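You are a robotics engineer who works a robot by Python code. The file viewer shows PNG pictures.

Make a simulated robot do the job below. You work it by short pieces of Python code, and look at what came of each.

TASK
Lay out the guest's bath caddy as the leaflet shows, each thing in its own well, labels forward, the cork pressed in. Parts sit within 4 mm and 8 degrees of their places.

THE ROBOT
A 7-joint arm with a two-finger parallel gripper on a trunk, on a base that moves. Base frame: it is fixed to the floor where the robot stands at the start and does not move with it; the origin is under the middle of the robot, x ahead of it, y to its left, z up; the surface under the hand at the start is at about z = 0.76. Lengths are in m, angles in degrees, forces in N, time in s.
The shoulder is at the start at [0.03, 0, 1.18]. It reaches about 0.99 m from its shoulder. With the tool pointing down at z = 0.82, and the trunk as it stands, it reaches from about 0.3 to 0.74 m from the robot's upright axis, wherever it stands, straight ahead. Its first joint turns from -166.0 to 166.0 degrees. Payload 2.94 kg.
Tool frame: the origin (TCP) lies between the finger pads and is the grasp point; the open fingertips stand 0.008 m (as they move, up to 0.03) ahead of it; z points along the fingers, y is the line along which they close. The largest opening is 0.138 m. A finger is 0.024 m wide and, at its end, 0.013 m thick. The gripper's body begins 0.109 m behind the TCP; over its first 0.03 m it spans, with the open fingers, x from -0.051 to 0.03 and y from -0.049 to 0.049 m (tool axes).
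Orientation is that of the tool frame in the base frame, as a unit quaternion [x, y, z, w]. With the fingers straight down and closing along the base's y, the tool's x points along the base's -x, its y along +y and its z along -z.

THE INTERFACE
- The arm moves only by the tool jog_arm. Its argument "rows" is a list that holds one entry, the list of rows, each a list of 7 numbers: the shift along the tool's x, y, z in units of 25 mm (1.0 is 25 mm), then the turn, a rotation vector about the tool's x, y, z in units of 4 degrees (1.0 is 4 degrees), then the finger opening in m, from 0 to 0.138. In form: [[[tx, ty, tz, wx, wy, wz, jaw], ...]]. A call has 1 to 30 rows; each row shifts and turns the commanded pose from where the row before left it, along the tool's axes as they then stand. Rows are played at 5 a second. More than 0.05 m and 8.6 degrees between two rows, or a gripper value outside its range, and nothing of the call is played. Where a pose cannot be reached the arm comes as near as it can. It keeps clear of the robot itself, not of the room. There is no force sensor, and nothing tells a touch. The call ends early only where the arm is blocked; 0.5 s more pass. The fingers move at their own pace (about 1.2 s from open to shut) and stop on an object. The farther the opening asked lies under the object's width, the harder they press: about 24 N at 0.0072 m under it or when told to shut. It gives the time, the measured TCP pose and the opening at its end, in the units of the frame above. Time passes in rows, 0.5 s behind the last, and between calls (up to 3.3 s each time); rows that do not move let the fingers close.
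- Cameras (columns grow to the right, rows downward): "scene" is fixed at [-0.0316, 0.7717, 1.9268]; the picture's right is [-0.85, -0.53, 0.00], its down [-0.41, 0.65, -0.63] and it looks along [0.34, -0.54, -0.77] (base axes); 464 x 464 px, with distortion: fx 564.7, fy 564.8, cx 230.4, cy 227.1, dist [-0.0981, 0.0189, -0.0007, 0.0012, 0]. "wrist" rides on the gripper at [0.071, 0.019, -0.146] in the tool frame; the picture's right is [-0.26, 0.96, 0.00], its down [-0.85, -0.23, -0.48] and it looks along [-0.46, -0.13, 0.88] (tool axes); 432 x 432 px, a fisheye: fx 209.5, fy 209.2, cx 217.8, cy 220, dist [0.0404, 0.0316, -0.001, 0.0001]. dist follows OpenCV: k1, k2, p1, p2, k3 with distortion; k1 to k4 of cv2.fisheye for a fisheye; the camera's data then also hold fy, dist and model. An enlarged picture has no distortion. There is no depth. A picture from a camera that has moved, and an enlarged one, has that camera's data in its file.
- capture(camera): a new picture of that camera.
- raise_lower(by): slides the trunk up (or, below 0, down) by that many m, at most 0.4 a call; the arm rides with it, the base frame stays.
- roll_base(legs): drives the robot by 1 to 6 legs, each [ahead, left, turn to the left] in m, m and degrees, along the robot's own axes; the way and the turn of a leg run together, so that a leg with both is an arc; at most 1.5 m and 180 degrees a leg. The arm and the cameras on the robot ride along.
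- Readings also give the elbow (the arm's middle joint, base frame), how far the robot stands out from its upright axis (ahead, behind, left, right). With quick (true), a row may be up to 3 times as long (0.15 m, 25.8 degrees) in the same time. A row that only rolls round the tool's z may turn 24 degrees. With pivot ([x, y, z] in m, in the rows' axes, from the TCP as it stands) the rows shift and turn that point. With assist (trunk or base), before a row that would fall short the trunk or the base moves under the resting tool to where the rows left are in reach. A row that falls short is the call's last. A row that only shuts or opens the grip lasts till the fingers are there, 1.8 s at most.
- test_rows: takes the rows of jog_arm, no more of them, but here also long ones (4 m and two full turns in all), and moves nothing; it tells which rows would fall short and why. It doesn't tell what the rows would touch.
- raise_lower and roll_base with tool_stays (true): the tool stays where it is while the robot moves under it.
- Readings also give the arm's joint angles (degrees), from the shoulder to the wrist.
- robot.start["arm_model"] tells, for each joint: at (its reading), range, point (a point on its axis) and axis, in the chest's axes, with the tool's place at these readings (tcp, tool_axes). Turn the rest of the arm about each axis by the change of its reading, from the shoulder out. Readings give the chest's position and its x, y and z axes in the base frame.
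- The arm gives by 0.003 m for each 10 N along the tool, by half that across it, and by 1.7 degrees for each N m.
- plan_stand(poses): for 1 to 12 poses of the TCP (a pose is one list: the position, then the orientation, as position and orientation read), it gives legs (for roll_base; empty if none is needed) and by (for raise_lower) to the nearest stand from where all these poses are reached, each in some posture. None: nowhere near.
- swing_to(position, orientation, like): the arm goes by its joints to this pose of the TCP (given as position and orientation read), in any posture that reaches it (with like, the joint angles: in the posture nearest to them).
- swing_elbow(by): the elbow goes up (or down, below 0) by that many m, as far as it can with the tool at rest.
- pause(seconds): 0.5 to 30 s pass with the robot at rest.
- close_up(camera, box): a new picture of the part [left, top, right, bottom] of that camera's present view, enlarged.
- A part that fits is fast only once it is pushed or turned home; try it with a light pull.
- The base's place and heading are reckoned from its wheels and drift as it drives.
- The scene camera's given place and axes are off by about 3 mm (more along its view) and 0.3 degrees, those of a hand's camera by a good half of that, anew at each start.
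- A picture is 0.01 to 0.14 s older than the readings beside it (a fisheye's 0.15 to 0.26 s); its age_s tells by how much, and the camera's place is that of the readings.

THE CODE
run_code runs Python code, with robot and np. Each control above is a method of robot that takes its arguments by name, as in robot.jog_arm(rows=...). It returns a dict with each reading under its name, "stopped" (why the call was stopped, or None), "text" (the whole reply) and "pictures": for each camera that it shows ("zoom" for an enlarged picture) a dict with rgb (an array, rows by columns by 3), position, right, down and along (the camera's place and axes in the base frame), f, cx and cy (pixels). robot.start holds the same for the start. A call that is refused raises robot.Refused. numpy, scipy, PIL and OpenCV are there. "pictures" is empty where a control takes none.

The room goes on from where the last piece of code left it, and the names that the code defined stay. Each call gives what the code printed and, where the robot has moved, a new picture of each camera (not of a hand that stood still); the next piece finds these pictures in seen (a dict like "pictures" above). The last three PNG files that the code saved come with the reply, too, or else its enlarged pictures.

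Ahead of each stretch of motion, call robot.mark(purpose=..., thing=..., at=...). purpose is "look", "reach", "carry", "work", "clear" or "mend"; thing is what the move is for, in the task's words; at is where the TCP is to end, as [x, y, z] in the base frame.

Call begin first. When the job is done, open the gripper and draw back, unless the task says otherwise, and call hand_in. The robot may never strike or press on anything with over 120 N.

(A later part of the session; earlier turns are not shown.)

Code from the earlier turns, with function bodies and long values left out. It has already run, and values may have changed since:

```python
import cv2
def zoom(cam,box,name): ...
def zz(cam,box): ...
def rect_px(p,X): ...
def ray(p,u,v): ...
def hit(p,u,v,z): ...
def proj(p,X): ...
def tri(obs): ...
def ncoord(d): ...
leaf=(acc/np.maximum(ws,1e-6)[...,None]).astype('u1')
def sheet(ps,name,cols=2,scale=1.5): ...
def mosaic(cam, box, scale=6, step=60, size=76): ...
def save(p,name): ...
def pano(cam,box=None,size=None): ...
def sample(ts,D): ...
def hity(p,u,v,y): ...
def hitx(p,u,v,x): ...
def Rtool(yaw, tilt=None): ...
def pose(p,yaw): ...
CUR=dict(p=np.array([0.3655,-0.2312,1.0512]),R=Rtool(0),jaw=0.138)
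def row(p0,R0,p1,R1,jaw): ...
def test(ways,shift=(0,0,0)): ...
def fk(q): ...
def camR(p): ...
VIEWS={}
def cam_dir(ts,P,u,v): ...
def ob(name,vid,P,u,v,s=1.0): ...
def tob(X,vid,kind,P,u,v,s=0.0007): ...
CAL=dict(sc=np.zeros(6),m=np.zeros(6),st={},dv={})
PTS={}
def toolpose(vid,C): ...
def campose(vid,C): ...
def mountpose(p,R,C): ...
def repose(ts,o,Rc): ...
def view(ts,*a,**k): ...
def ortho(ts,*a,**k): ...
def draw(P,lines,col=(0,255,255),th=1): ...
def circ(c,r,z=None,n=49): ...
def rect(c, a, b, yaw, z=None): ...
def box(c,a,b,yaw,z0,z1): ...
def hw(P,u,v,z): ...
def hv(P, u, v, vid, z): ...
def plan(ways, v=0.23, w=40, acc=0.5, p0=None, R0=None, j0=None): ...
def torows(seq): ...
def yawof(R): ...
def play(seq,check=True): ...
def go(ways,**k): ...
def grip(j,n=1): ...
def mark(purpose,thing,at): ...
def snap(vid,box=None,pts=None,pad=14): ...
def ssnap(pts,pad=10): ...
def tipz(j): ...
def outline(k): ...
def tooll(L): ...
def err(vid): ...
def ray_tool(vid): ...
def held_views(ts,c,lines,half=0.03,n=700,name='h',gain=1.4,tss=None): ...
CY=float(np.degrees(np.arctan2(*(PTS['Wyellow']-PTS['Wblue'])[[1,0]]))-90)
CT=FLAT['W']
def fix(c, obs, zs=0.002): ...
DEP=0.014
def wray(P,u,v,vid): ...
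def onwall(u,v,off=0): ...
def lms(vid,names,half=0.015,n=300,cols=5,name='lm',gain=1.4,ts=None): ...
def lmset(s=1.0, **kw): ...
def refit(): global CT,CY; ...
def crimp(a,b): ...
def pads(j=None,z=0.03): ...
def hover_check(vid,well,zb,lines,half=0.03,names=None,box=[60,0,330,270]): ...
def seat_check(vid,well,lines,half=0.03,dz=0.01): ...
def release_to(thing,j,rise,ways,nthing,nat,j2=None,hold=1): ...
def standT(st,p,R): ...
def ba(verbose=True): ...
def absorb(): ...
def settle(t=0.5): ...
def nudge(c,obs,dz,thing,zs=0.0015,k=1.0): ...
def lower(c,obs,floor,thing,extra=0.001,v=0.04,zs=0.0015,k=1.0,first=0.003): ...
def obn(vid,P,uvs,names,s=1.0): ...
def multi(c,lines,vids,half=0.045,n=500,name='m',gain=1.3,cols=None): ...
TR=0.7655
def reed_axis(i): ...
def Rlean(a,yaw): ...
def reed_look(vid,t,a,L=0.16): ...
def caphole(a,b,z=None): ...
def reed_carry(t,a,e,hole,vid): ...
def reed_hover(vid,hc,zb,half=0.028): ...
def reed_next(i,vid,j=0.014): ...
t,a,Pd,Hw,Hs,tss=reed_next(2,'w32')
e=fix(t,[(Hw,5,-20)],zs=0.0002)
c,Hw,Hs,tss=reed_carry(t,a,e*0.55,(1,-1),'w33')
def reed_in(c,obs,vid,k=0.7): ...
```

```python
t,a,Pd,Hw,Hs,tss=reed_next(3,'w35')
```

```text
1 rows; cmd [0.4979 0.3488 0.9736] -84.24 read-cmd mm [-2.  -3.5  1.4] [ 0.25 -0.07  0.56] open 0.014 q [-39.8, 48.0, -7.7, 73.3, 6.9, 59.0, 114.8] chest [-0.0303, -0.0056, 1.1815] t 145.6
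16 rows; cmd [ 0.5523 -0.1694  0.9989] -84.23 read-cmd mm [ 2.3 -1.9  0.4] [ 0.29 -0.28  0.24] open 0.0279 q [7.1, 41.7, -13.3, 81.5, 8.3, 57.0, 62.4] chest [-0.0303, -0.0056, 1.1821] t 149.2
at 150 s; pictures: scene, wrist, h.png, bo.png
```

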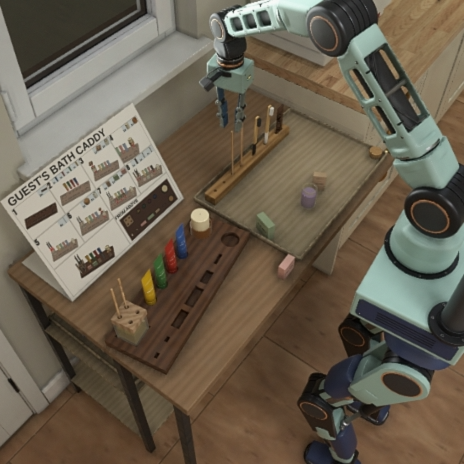

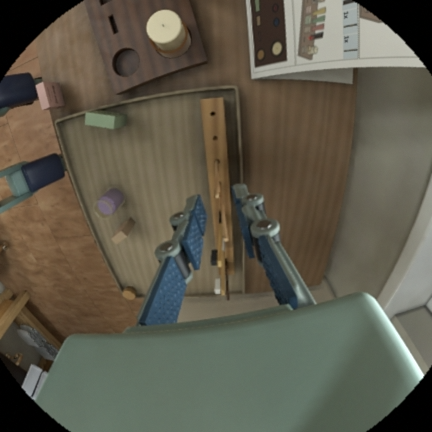

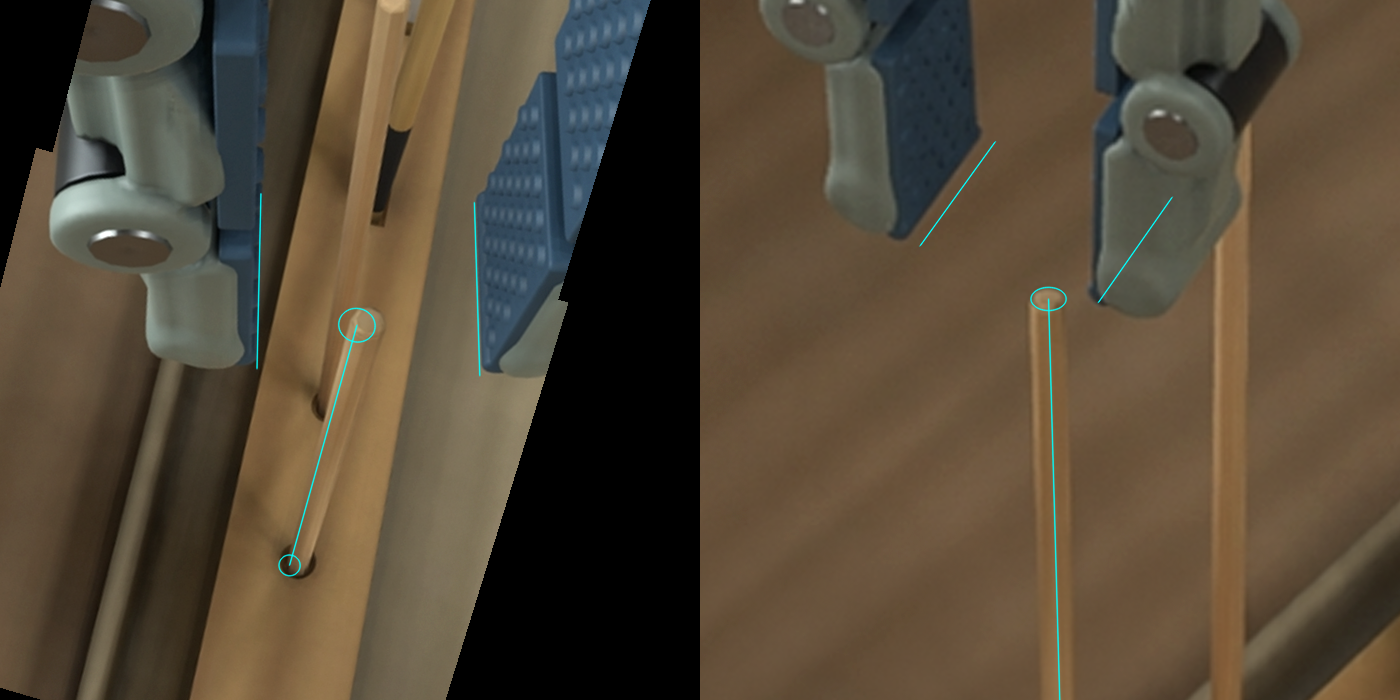

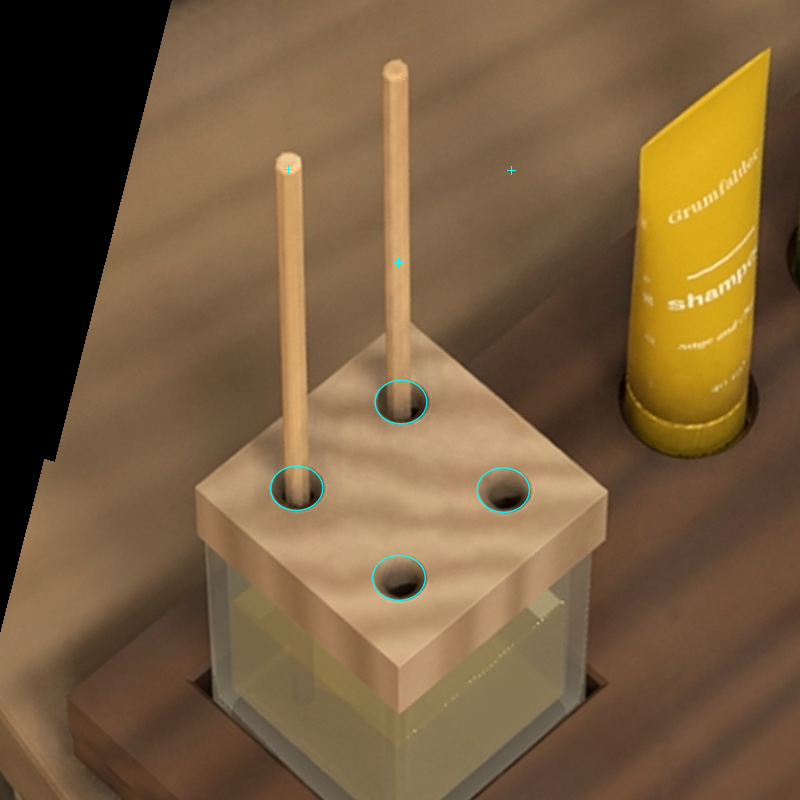

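```python
obn('w35',Hw,[(366,324)],['reedtop3'],0.8);obn('w35',Hw,[(298,562)],['hole3']);VIEWS['w35']['loose']=2
e=fix(t,[(Hw,9,-1)],zs=0.0002)
c,Hw,Hs,tss=reed_carry(t,a,e*0.6,(-1,1),'w36')
```

```text
offset mm [-1.21 -0.32 -0.  ]
4 rows; cmd [ 0.5516 -0.171   0.9619] -84.23 read-cmd mm [ 2.4 -0.7 -0.4] [ 0.2  -0.21  0.24] open 0.0215 q [7.2, 44.5, -12.9, 83.3, 8.9, 52.5, 62.1] chest [-0.0302, -0.0056, 1.1821] t 150.9
1 rows; cmd [ 0.5516 -0.171   0.9619] -84.23 read-cmd mm [ 2.3 -0.6 -0.1] [ 0.2  -0.21  0.24] open 0.0048 q [7.2, 44.4, -12.9, 83.3, 8.9, 52.5, 62.1] chest [-0.0303, -0.0056, 1.1821] t 152.1
20 rows; cmd [0.4678 0.3731 1.0632] -84.24 read-cmd mm [ 0.7 -2.2 -1.3] [ 0.25 -0.07  0.31] open 0.0048 q [-41.0, 41.0, -3.6, 70.6, 2.7, 68.2, 121.2] chest [-0.0302, -0.0056, 1.1817] t 156.5
at 157 s; pictures: scene, wrist, h.png
```

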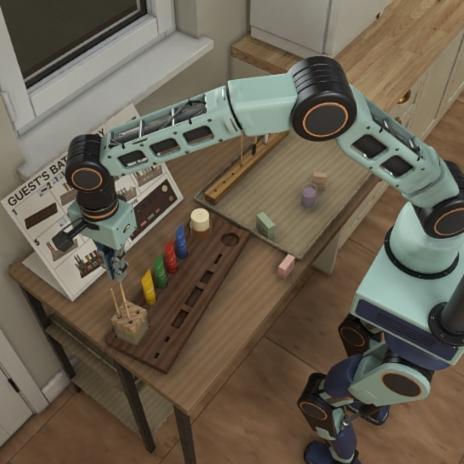

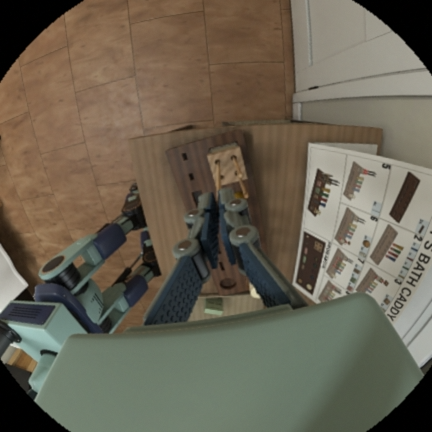

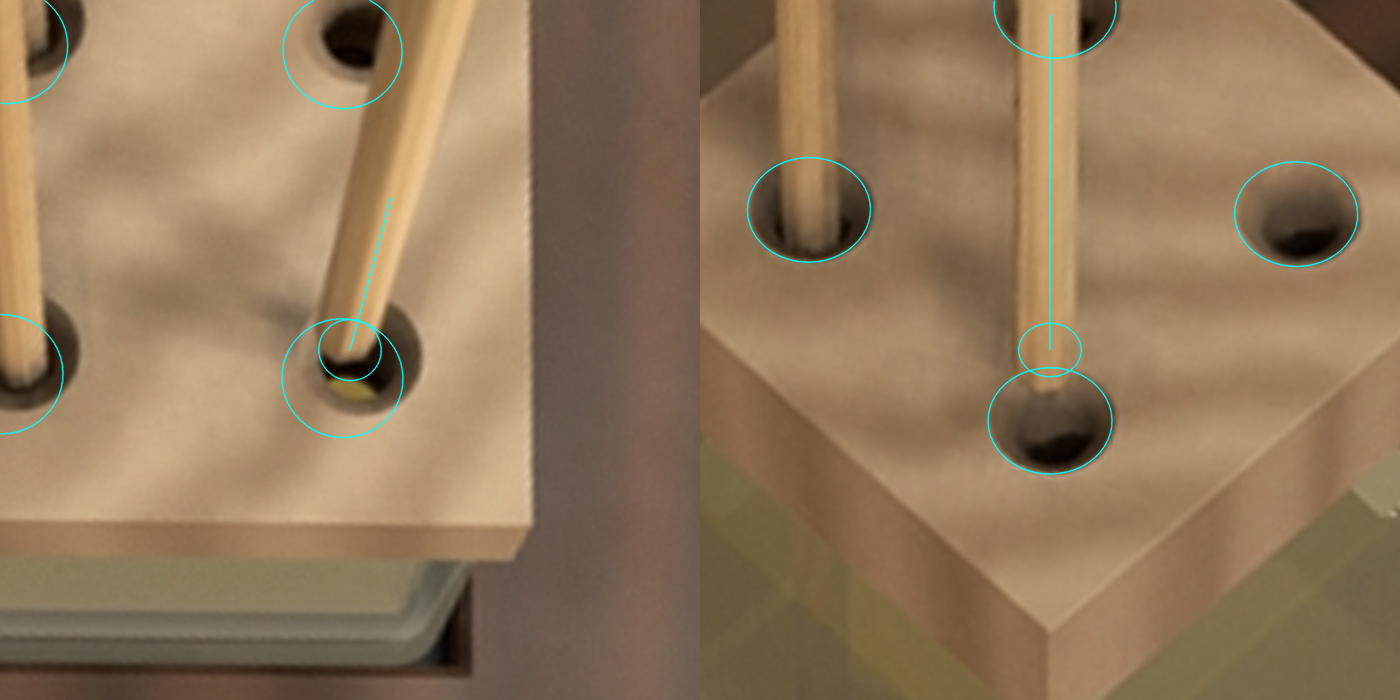

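```python
_fix=fix
def fix(c,obs,zs=0.002): return _fix(c,obs,zs)
def reed_in(c,obs,vid,k=0.7):
    e=fix(c,obs,0.002);drop=c[2]+e[2]-0.7792
    p=CUR['p']-[k*e[0],k*e[1],0];p2=p-[0,0,drop];mark('carry','reed',p2)
    go([(p-[0,0,0.003],None,None,0.002,0.02),(p-[0,0,0.022],None,None,0,0.035),(p2,None,None,0,0.07)]);settle()
    cc_=np.array([c[0],c[1],0.89]);T=snap(vid,pts=[CUR['p'],[c[0],c[1],0.8]],pad=40)
    hs=[circ(caphole(a,b),0.005) for a in(1,-1) for b in(1,-1)]
    return held_views(T,cc_,hs+pads(),half=0.075,n=550,gain=1.15)
_=reed_in(c,[(Hw,-21,4),(Hs,-6,17)],'w37')
```

```text
offset mm [ 1.33 -0.37 -4.34]
9 rows; cmd [0.4669 0.3734 0.9775] -84.24 read-cmd mm [-0.7 -2.4  0.5] [ 0.33 -0.15  0.31] open 0.0048 q [-41.1, 46.2, -3.7, 75.8, 3.3, 57.8, 120.8] chest [-0.0304, -0.0057, 1.1818] t 159.6
at 160 s; pictures: scene, wrist, h.png
```

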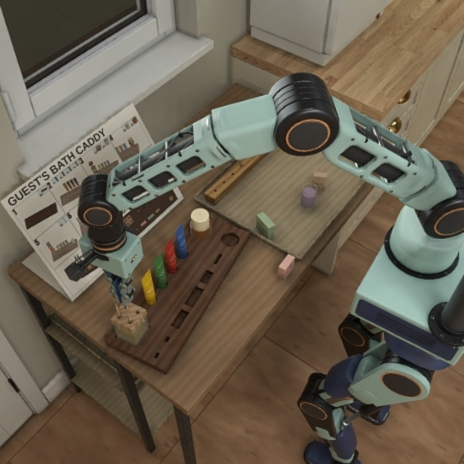

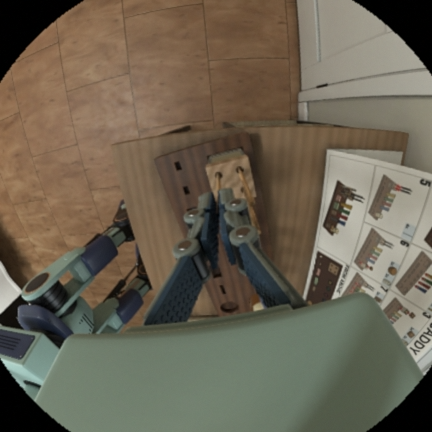

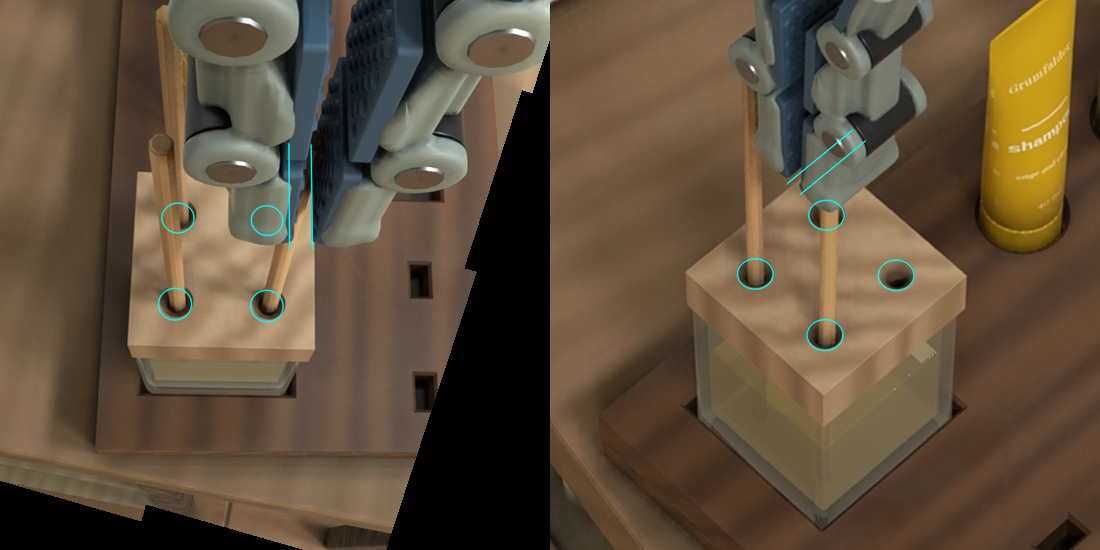

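```python
t,a,Pd,Hw,Hs,tss=reed_next(4,'w38',j=0.013)
```

```text
1 rows; cmd [0.4669 0.3734 0.9775] -84.24 read-cmd mm [-0.7 -2.5  0.5] [ 0.33 -0.15  0.31] open 0.0128 q [-41.1, 46.2, -3.7, 75.9, 3.3, 57.7, 120.8] chest [-0.0303, -0.0056, 1.1817] t 160.9
17 rows; cmd [ 0.5547 -0.2255  0.9986] -84.26 read-cmd mm [ 0.6 -2.5 -1. ] [ 0.13 -0.38  0.39] open 0.0281 q [17.0, 46.4, -9.3, 72.4, 9.0, 63.8, 56.1] chest [-0.0303, -0.0056, 1.1819] t 165.1
at 166 s; pictures: scene, wrist, h.png, bo.png
```

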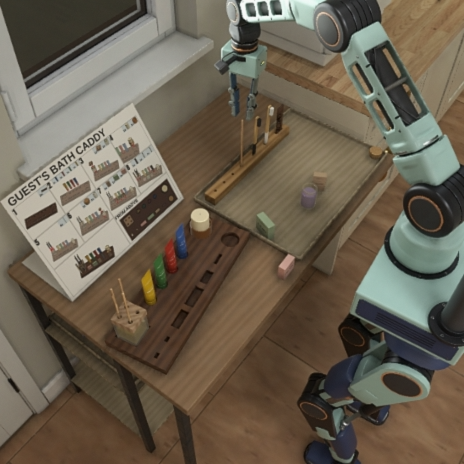

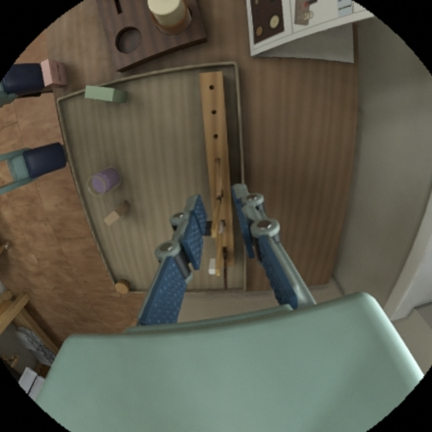

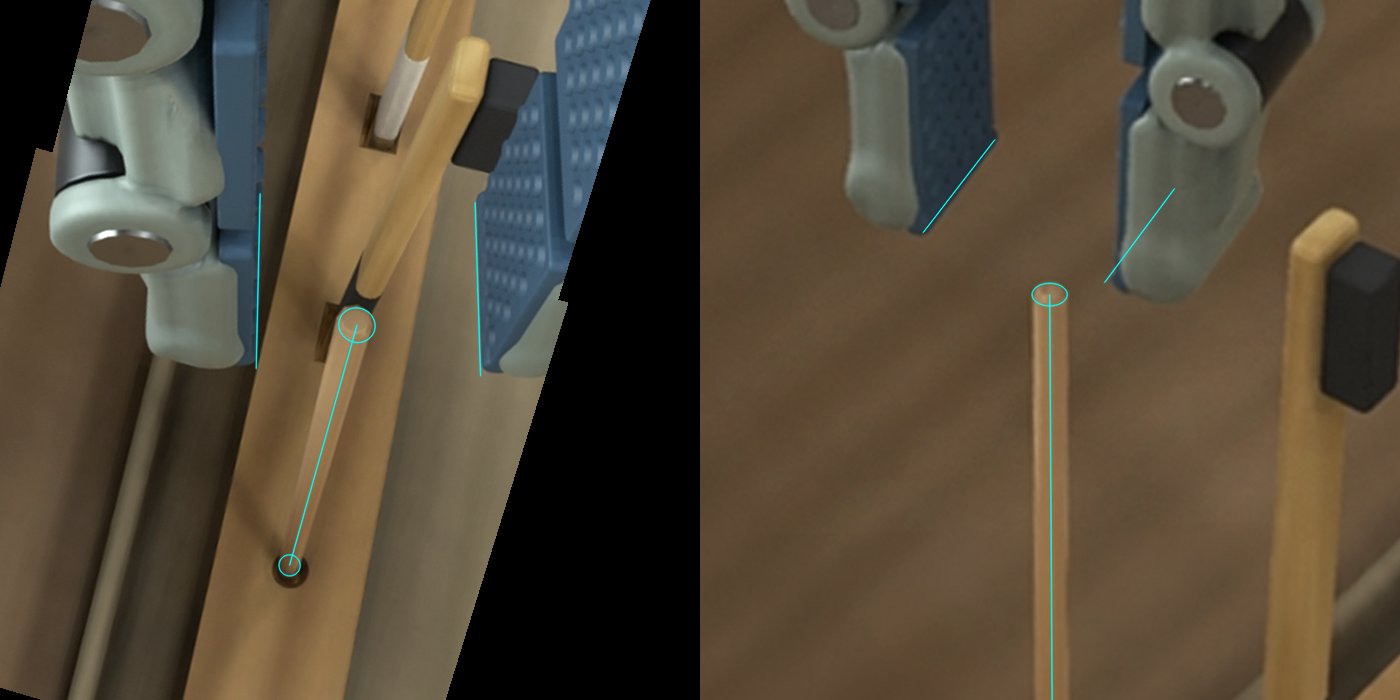

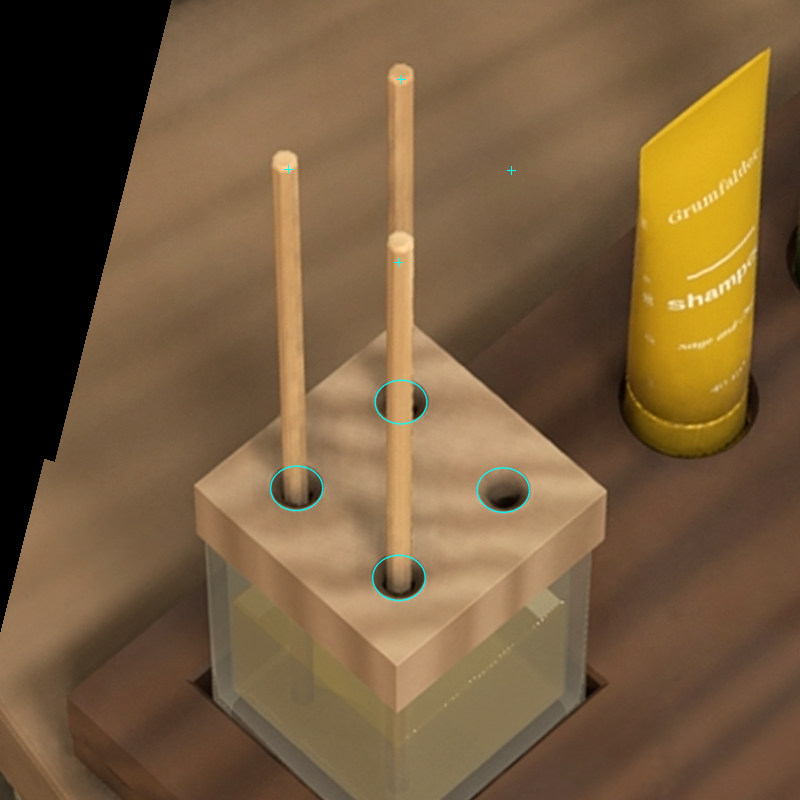

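```python
obn('w38',Hw,[(355,325)],['reedtop4'],0.8);obn('w38',Hw,[(290,571)],['hole4']);VIEWS['w38']['loose']=2
Hw38=Hw
c,Hw,Hs,tss=reed_carry(t,a,np.zeros(3),(-1,-1),'w39')
T=VIEWS['w39']['ts']+repose(pano('wrist',[150,100,290,220]),*campose('w39',CAL))
P=view(T,caphole(0,0,0.96),0.04,600,up=-CUR['R'].apply([1,0,0]));draw(P,[[caphole(a_,b_,0.968)] for a_ in(1,-1) for b_ in(1,-1)]);save(P,'tops');Ptop=P
```

```text
4 rows; cmd [ 0.5537 -0.2243  0.9617] -84.26 read-cmd mm [ 4.1 -2.  -0.2] [ 0.05 -0.3   0.55] open 0.0222 q [16.9, 49.3, -9.0, 73.5, 9.5, 59.8, 55.9] chest [-0.0302, -0.0056, 1.1819] t 166.7
1 rows; cmd [ 0.5537 -0.2243  0.9617] -84.26 read-cmd mm [ 3.9 -2.   0. ] [ 0.05 -0.3   0.55] open 0.0048 q [16.9, 49.2, -9.0, 73.5, 9.5, 59.8, 55.9] chest [-0.0303, -0.0056, 1.1819] t 168.0
20 rows; cmd [0.4706 0.3453 1.0632] -84.24 read-cmd mm [-1.  -1.8  1.8] [ 0.34 -0.31  0.31] open 0.0048 q [-37.0, 38.0, -0.8, 75.4, 0.7, 66.2, 120.0] chest [-0.0303, -0.0056, 1.1819] t 172.4
at 173 s; pictures: scene, wrist, h.png, tops.png
```

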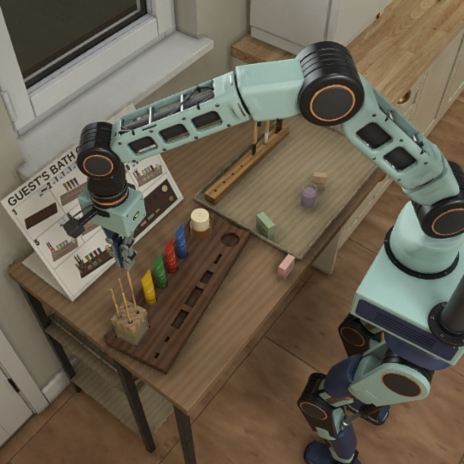

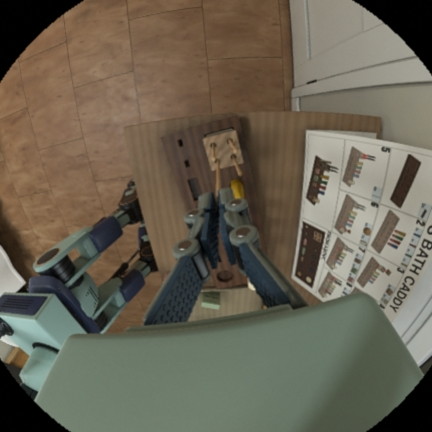

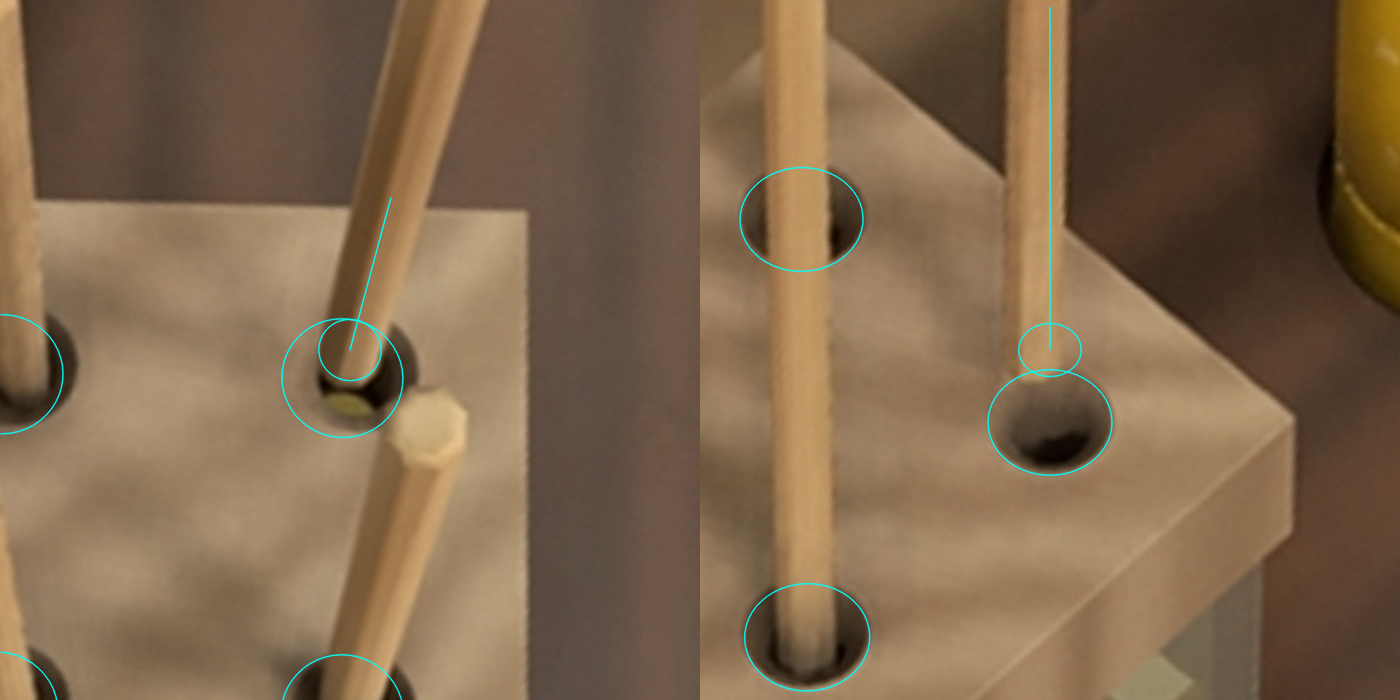

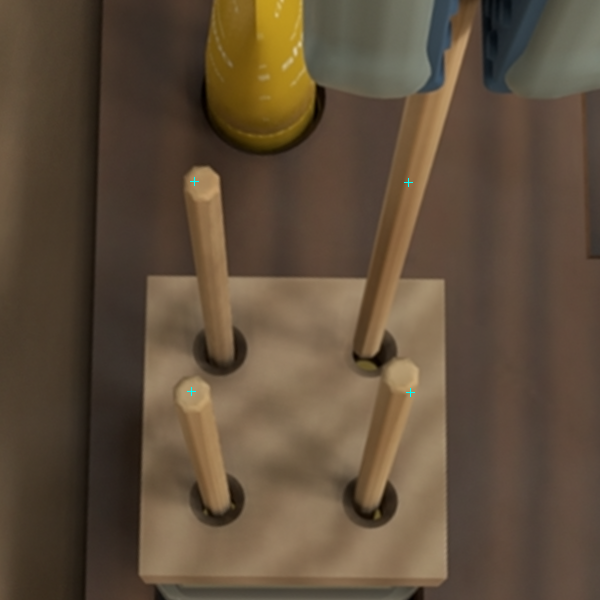

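```python
_=reed_in(c,[(Hw,-15,14),(Hs,-17,5)],'w40')
ja=np.array([0.3318,-0.2128,0.8265])
i3=multi([ja[0],ja[1],0.8],[circ(ja,0.020,0.8265),circ(ja,0.016,0.8265),circ(ja,0.022,TR),circ(ja,0.022,0.811)],['s','w8','w4'],half=0.045,name=None,gain=1.4)
co=PTS['cork'].copy();print(co)
i4=multi(co-[0,0,0.008],[circ(co,0.018),circ(co,0.018,co[2]-0.012),circ(co,0.016,TR)],['s','w8','w0'],half=0.035,name=None)
sheet(i3+i4,'m',3,1)
save(cv2.resize(leaf[435:760,380:745],None,fx=2.5,fy=2.5,interpolation=cv2.INTER_CUBIC),'l3')
```

```text
offset mm [ 0.99  1.04 -0.87]
9 rows; cmd [0.4699 0.3445 0.9741] -84.24 read-cmd mm [ 0.1 -2.2  1.7] [ 0.34 -0.31  0.31] open 0.0048 q [-37.2, 44.0, -1.1, 80.2, 1.1, 55.4, 119.6] chest [-0.0307, -0.0059, 1.182] t 175.6
[ 0.2509 -0.492   0.7874]
at 176 s; pictures: scene, wrist, h.png, m.png, l3.png
```

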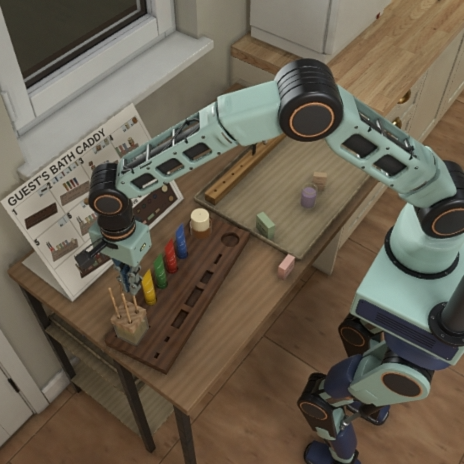

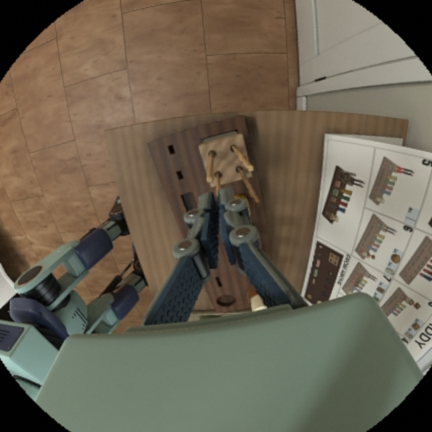

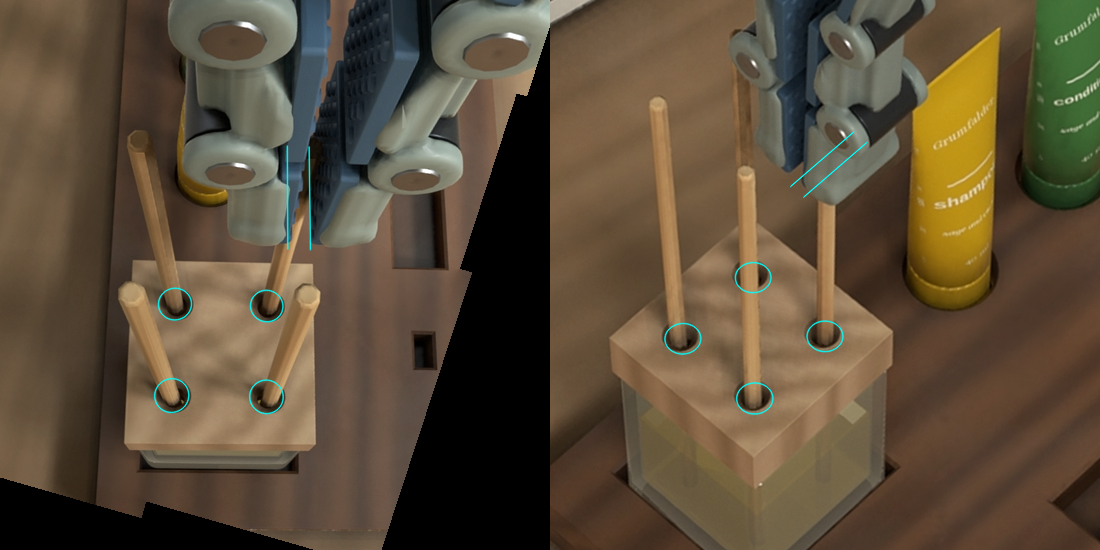

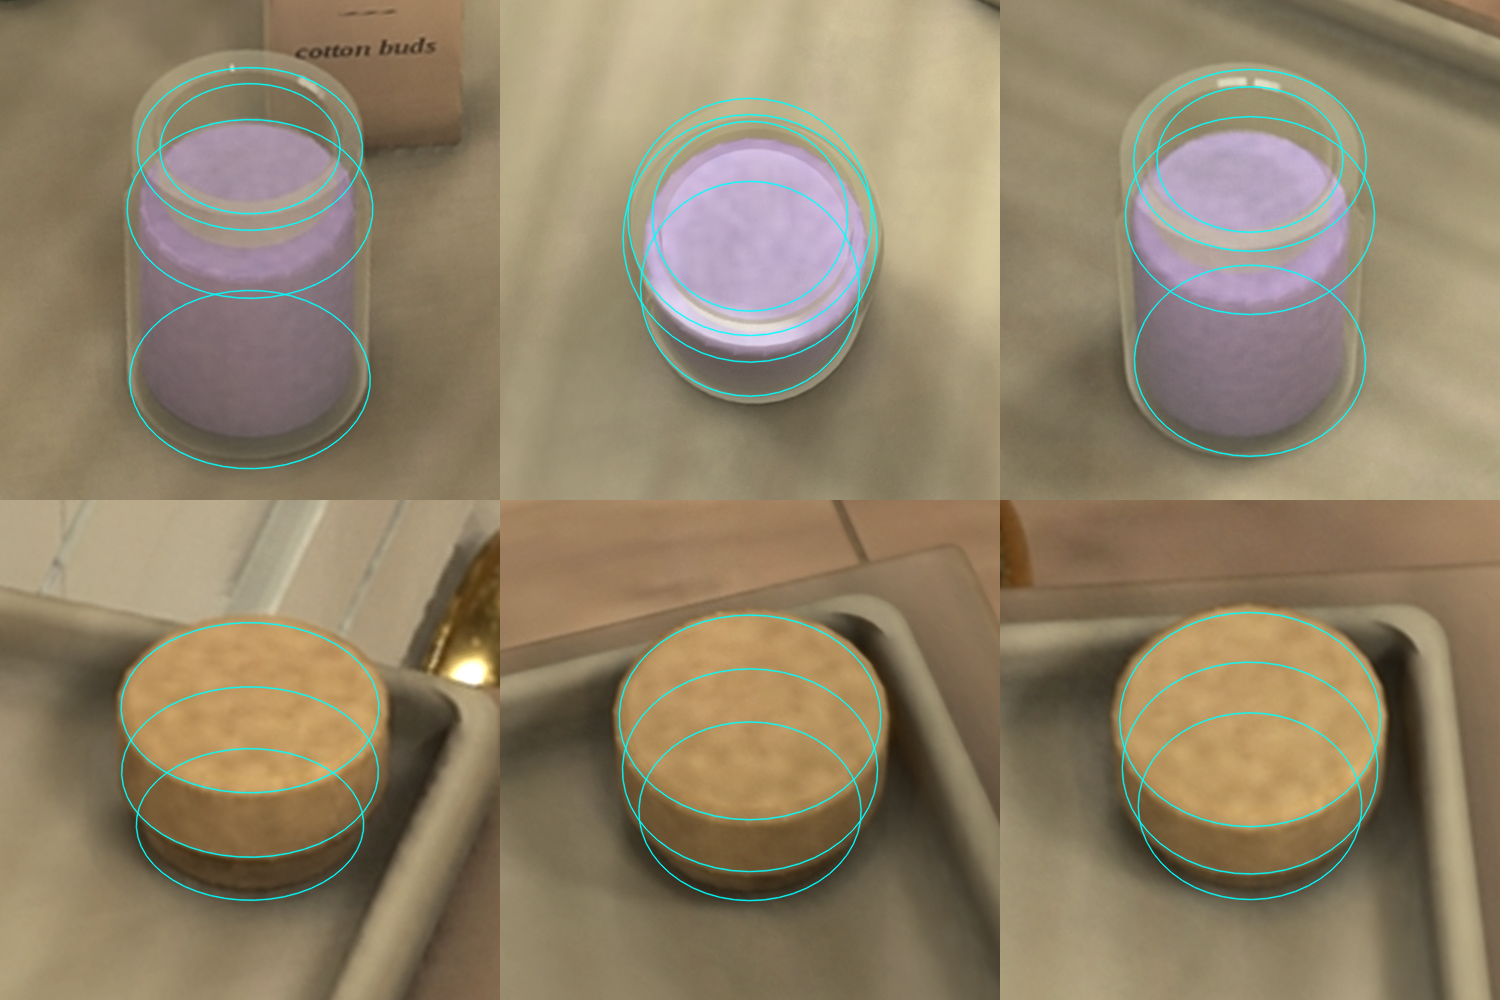

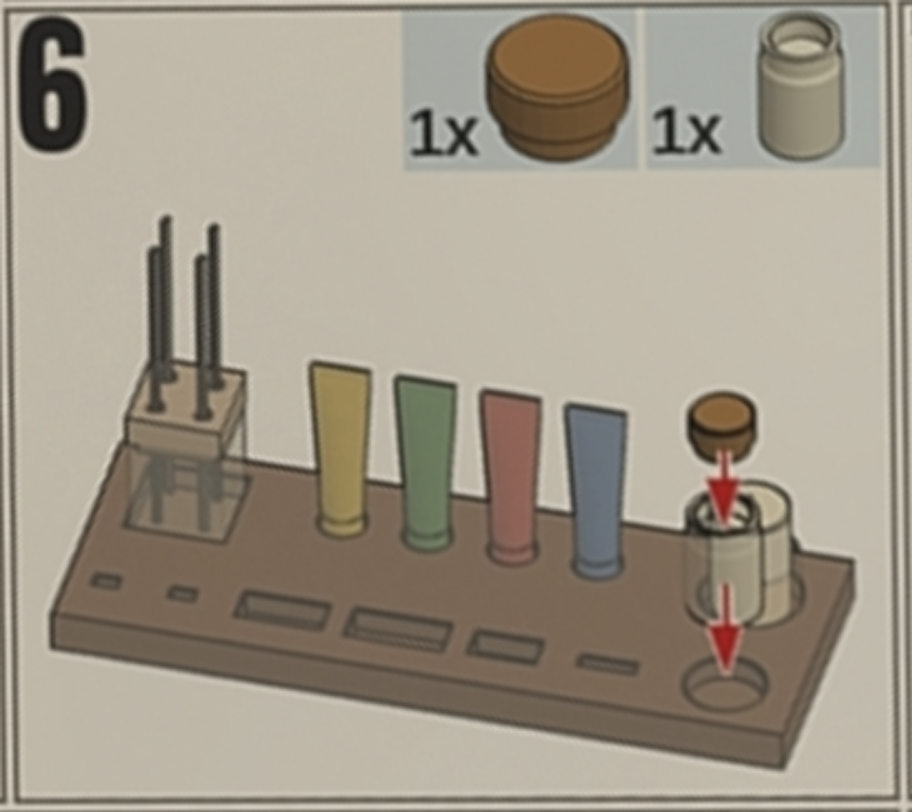

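```python
ja=np.array([0.3332,-0.2135,0.8295]);tgt=ja+[0,0,0.05]
r=release_to('reed',0.013,0.06,[([0.43,0.2,1.02],-78,0.066,0.08),([ja[0]+0.006,ja[1]+0.025,0.925],-60,0.066,0.04),(tgt,-60,0.066)],'jar',[ja[0],ja[1],0.822]);settle()
T=snap('w41',pts=[ja,[ja[0],ja[1],0.76]],pad=45)
def jarl(c,z0): return [circ(c,0.0205,z0+0.064),circ(c,0.0155,z0+0.064),circ(c,0.022,z0)]
Hw,Hs,tss=held_views(T,ja-[0,0,0.02],jarl(ja,TR)+pads(z=0.029),half=0.05,n=700)
wd=PTS['Wdiff'];tb=ssnap([[wd[0],wd[1],0.77],[wd[0],wd[1],0.98]],22);P=view(tb,[wd[0],wd[1],0.88],0.085,700);P['rgb']=np.clip(P['rgb']*1.3,0,255).astype('u1')
draw(P,[circ(caphole(a_,b_),0.005) for a_ in(1,-1) for b_ in(1,-1)]+[[caphole(a_,b_,0.968)] for a_ in(1,-1) for b_ in(1,-1)]);save(P,'bo')
```

```text
1 rows; cmd [0.4699 0.3445 0.9741] -84.24 read-cmd mm [ 0.2 -2.3 -0.4] [-0.01  0.16  0.24] open 0.0129 q [-37.1, 44.4, -1.1, 79.8, 1.1, 55.9, 119.6] chest [-0.0302, -0.0056, 1.1819] t 176.9
17 rows; cmd [ 0.3332 -0.2135  0.8795] -60.0 read-cmd mm [ 0.8 -5.   1.6] [ 0.34 -0.33  0.25] open 0.0656 q [30.4, 33.7, -2.6, 123.5, 4.6, 22.8, 23.0] chest [-0.0303, -0.0056, 1.1815] t 180.7
at 181 s; pictures: scene, wrist, h.png, bo.png
```

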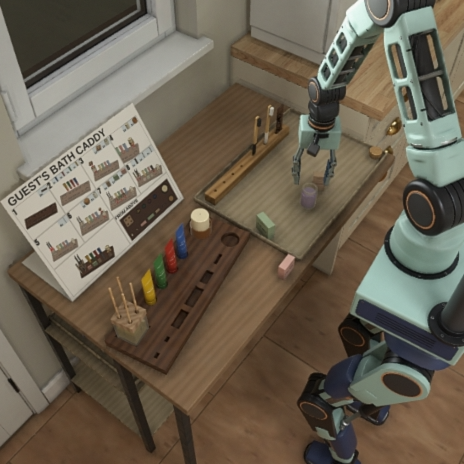

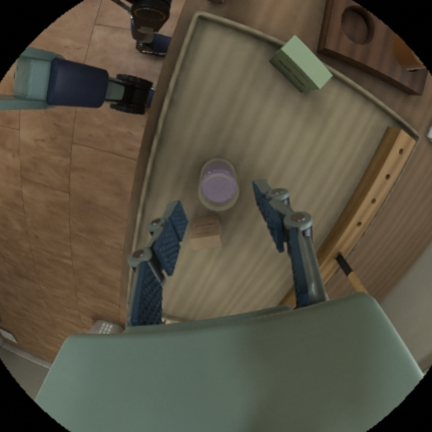

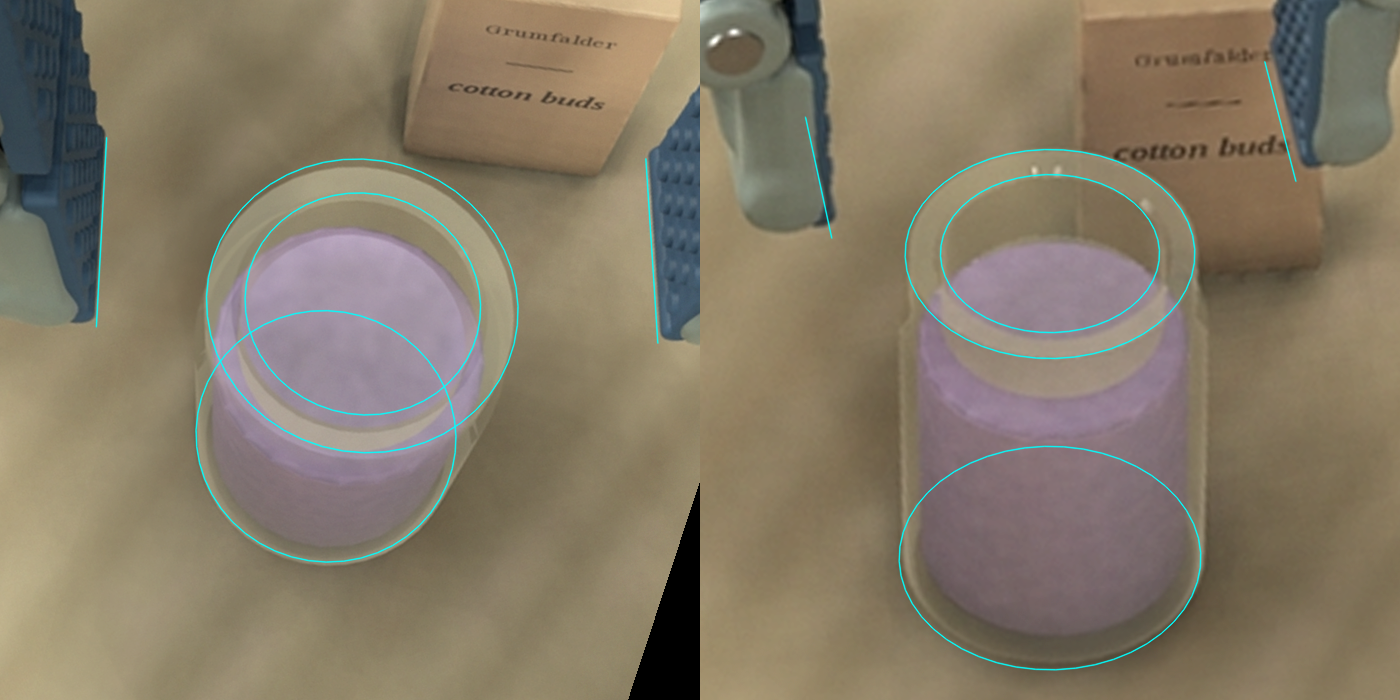

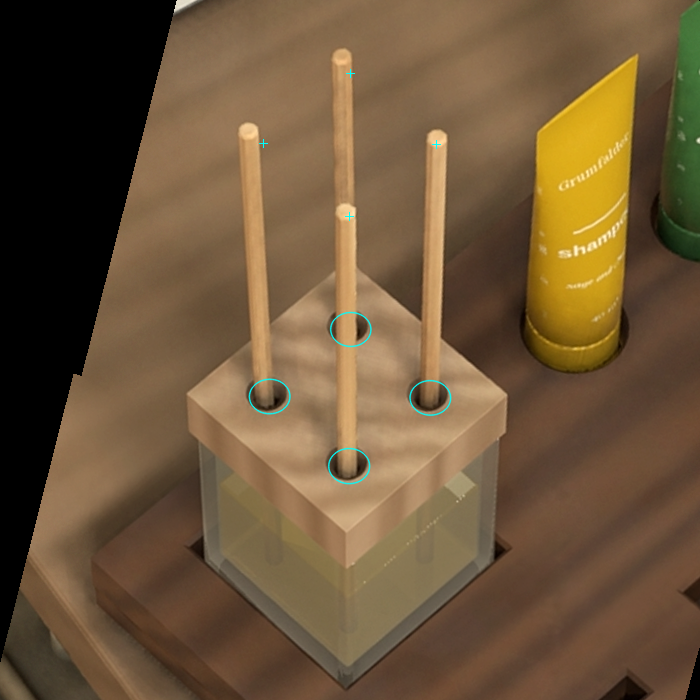

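```python
e=fix(ja,[(Hw,0,6)],zs=0.0002)
g=np.array([ja[0]+0.5*e[0],ja[1]+0.5*e[1],0.822])
mark('reach','jar',g)
r=go([(g,None,0.06,0,0.08)]);settle()
r=play(grip(0.035))
assert 0.04<r['opening']<0.048
w=PTS['Wjar'];HB=0.822-TR;h=np.array([w[0],w[1],CT+HB+0.010])
mark('carry','jar',h-[0,0,0.024])
go([(g+[0,0.003,0.08],None,None,0.035),([h[0],h[1],0.9],None,None,0.025),(h,None,None,0,0.1)],acc=0.4,v=0.2);settle(1.0)
zb=CT+0.010
Oc,Hw,Hs,tss=hover_check('w42','jar',zb,jarl(w,zb),half=0.045,box=[100,0,340,270])
```

```text
offset mm [-0.42  0.73  0.  ]
5 rows; cmd [ 0.333  -0.2131  0.822 ] -60.0 read-cmd mm [ 3.1 -1.6 -0.9] [ 0.08 -0.31  0.25] open 0.0594 q [30.6, 42.7, -1.7, 122.0, 5.4, 15.2, 22.7] chest [-0.0303, -0.0056, 1.1815] t 182.7
1 rows; cmd [ 0.333  -0.2131  0.822 ] -60.0 read-cmd mm [ 3.1 -1.8 -0.8] [ 0.08 -0.31  0.25] open 0.0436 q [30.6, 42.7, -1.7, 122.0, 5.4, 15.2, 22.7] chest [-0.0303, -0.0056, 1.1815] t 184.3
13 rows; cmd [0.437  0.0175 0.8517] -60.0 read-cmd mm [ 3.4 -2.4  0.5] [ 0.08 -0.31  0.25] open 0.0436 q [-6.1, 41.5, -4.0, 114.4, 6.8, 24.0, 56.6] chest [-0.0301, -0.0056, 1.1824] t 187.4
at 188 s; pictures: scene, wrist, Oc.png, h.png
```

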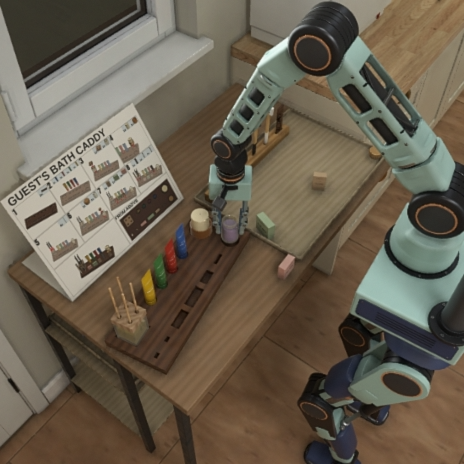

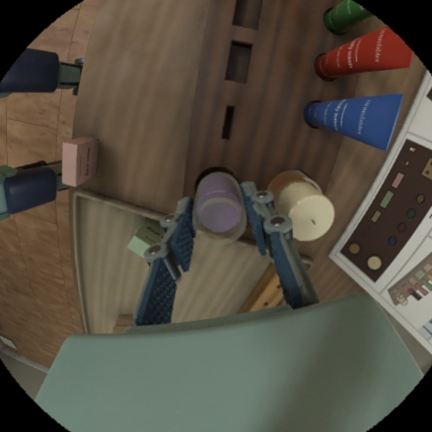

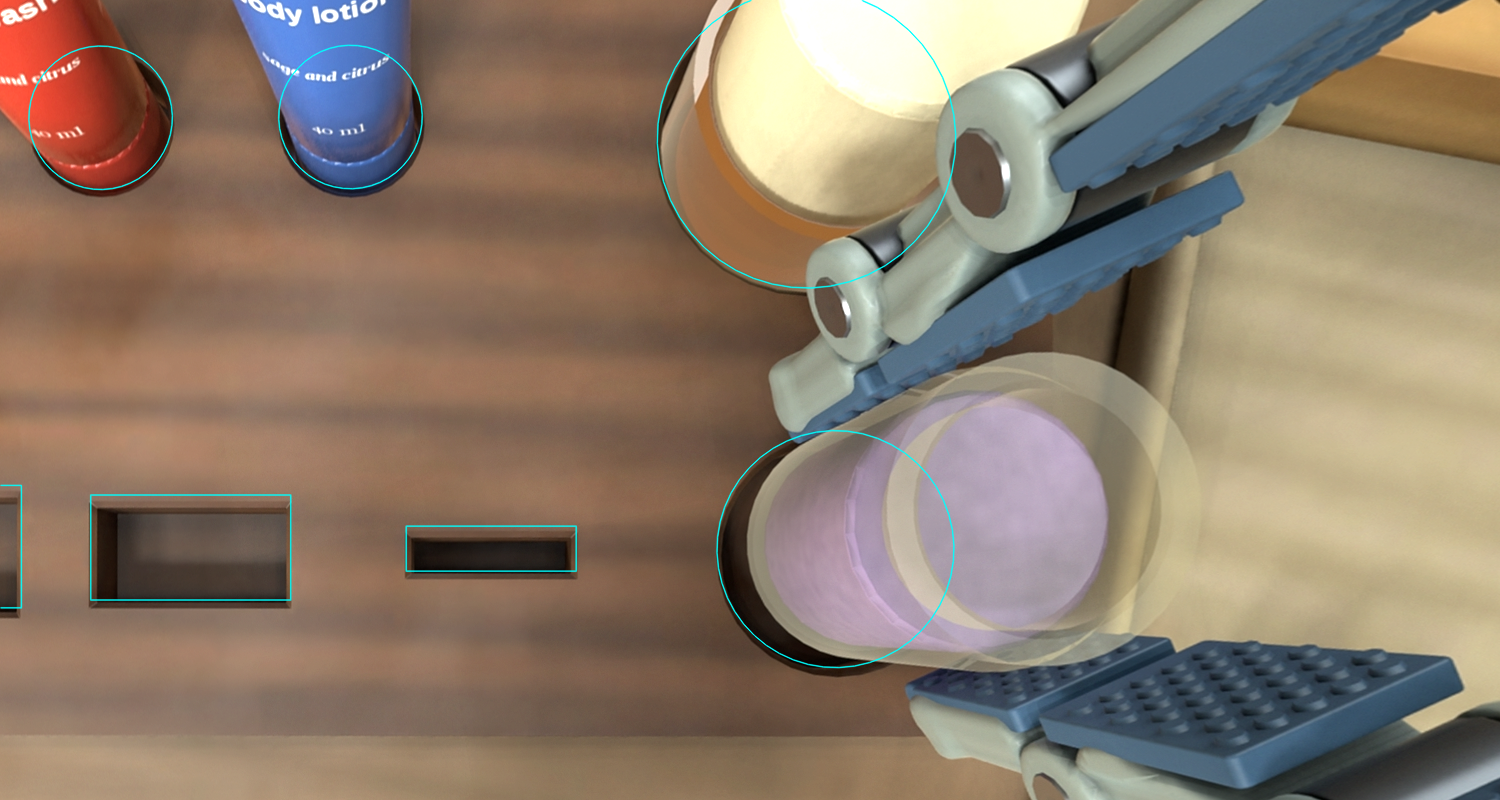

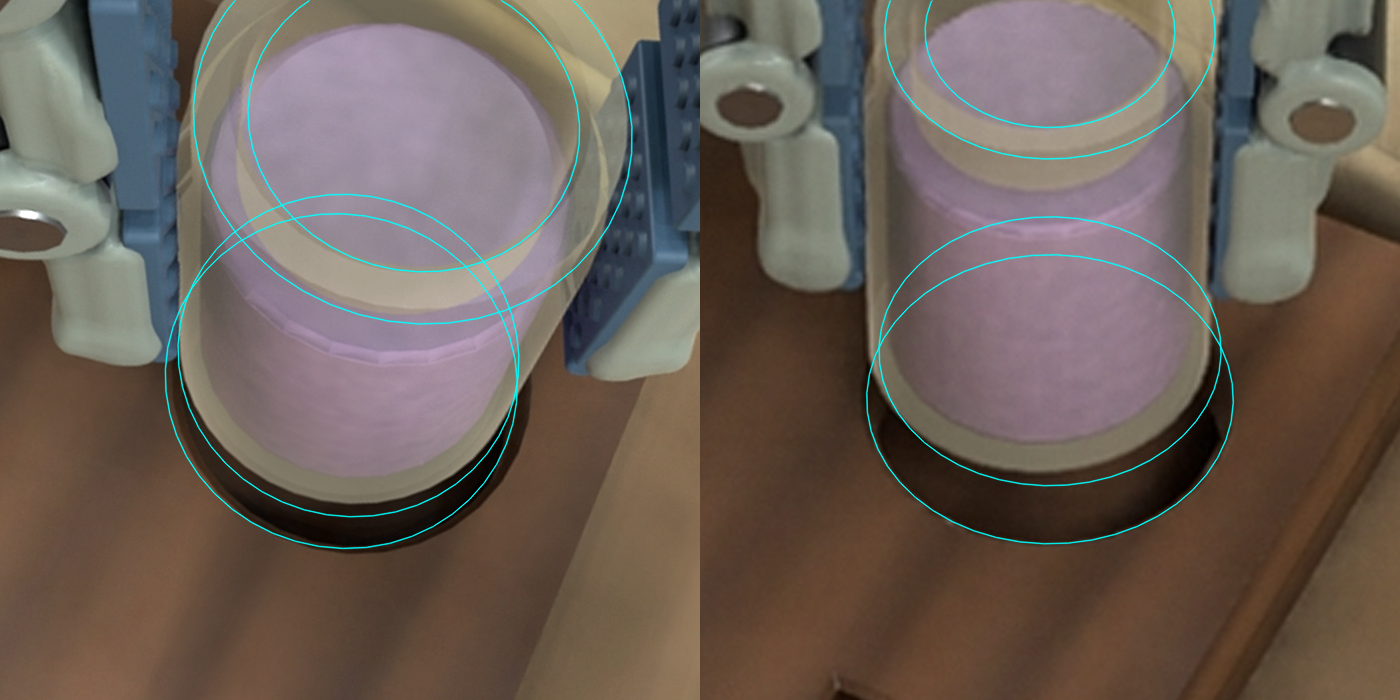

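```python
for k,v in dict(cotton=(191,555),comb=(492,556)).items(): ob('W'+k,'w42',Oc,*v,s=0.8)
VIEWS['w42']['loose']=1.5
r=lower(np.array([w[0],w[1],zb]),[(Hw,-10,-15),(Hs,-10,-9)],CT-DEP,'jar',k=0.75,extra=0.0,first=0.004)
T=snap('w43',[130,120,300,280])
Hw,Hs,tss=held_views(T,[w[0],w[1],0.81],jarl(w,CT-DEP)[:2]+[outline('jar')],half=0.05,n=600)
```

```text
offset mm [ 2.22 -1.25 -0.78]
4 rows; cmd [0.4354 0.0185 0.8285] -60.0 read-cmd mm [ 3.  -2.7 -0.4] [ 0.08 -0.31  0.25] open 0.0436 q [-5.8, 44.7, -3.5, 113.9, 7.2, 21.3, 56.3] chest [-0.0299, -0.0056, 1.1824] t 189.4
at 190 s; pictures: scene, wrist, h.png
```

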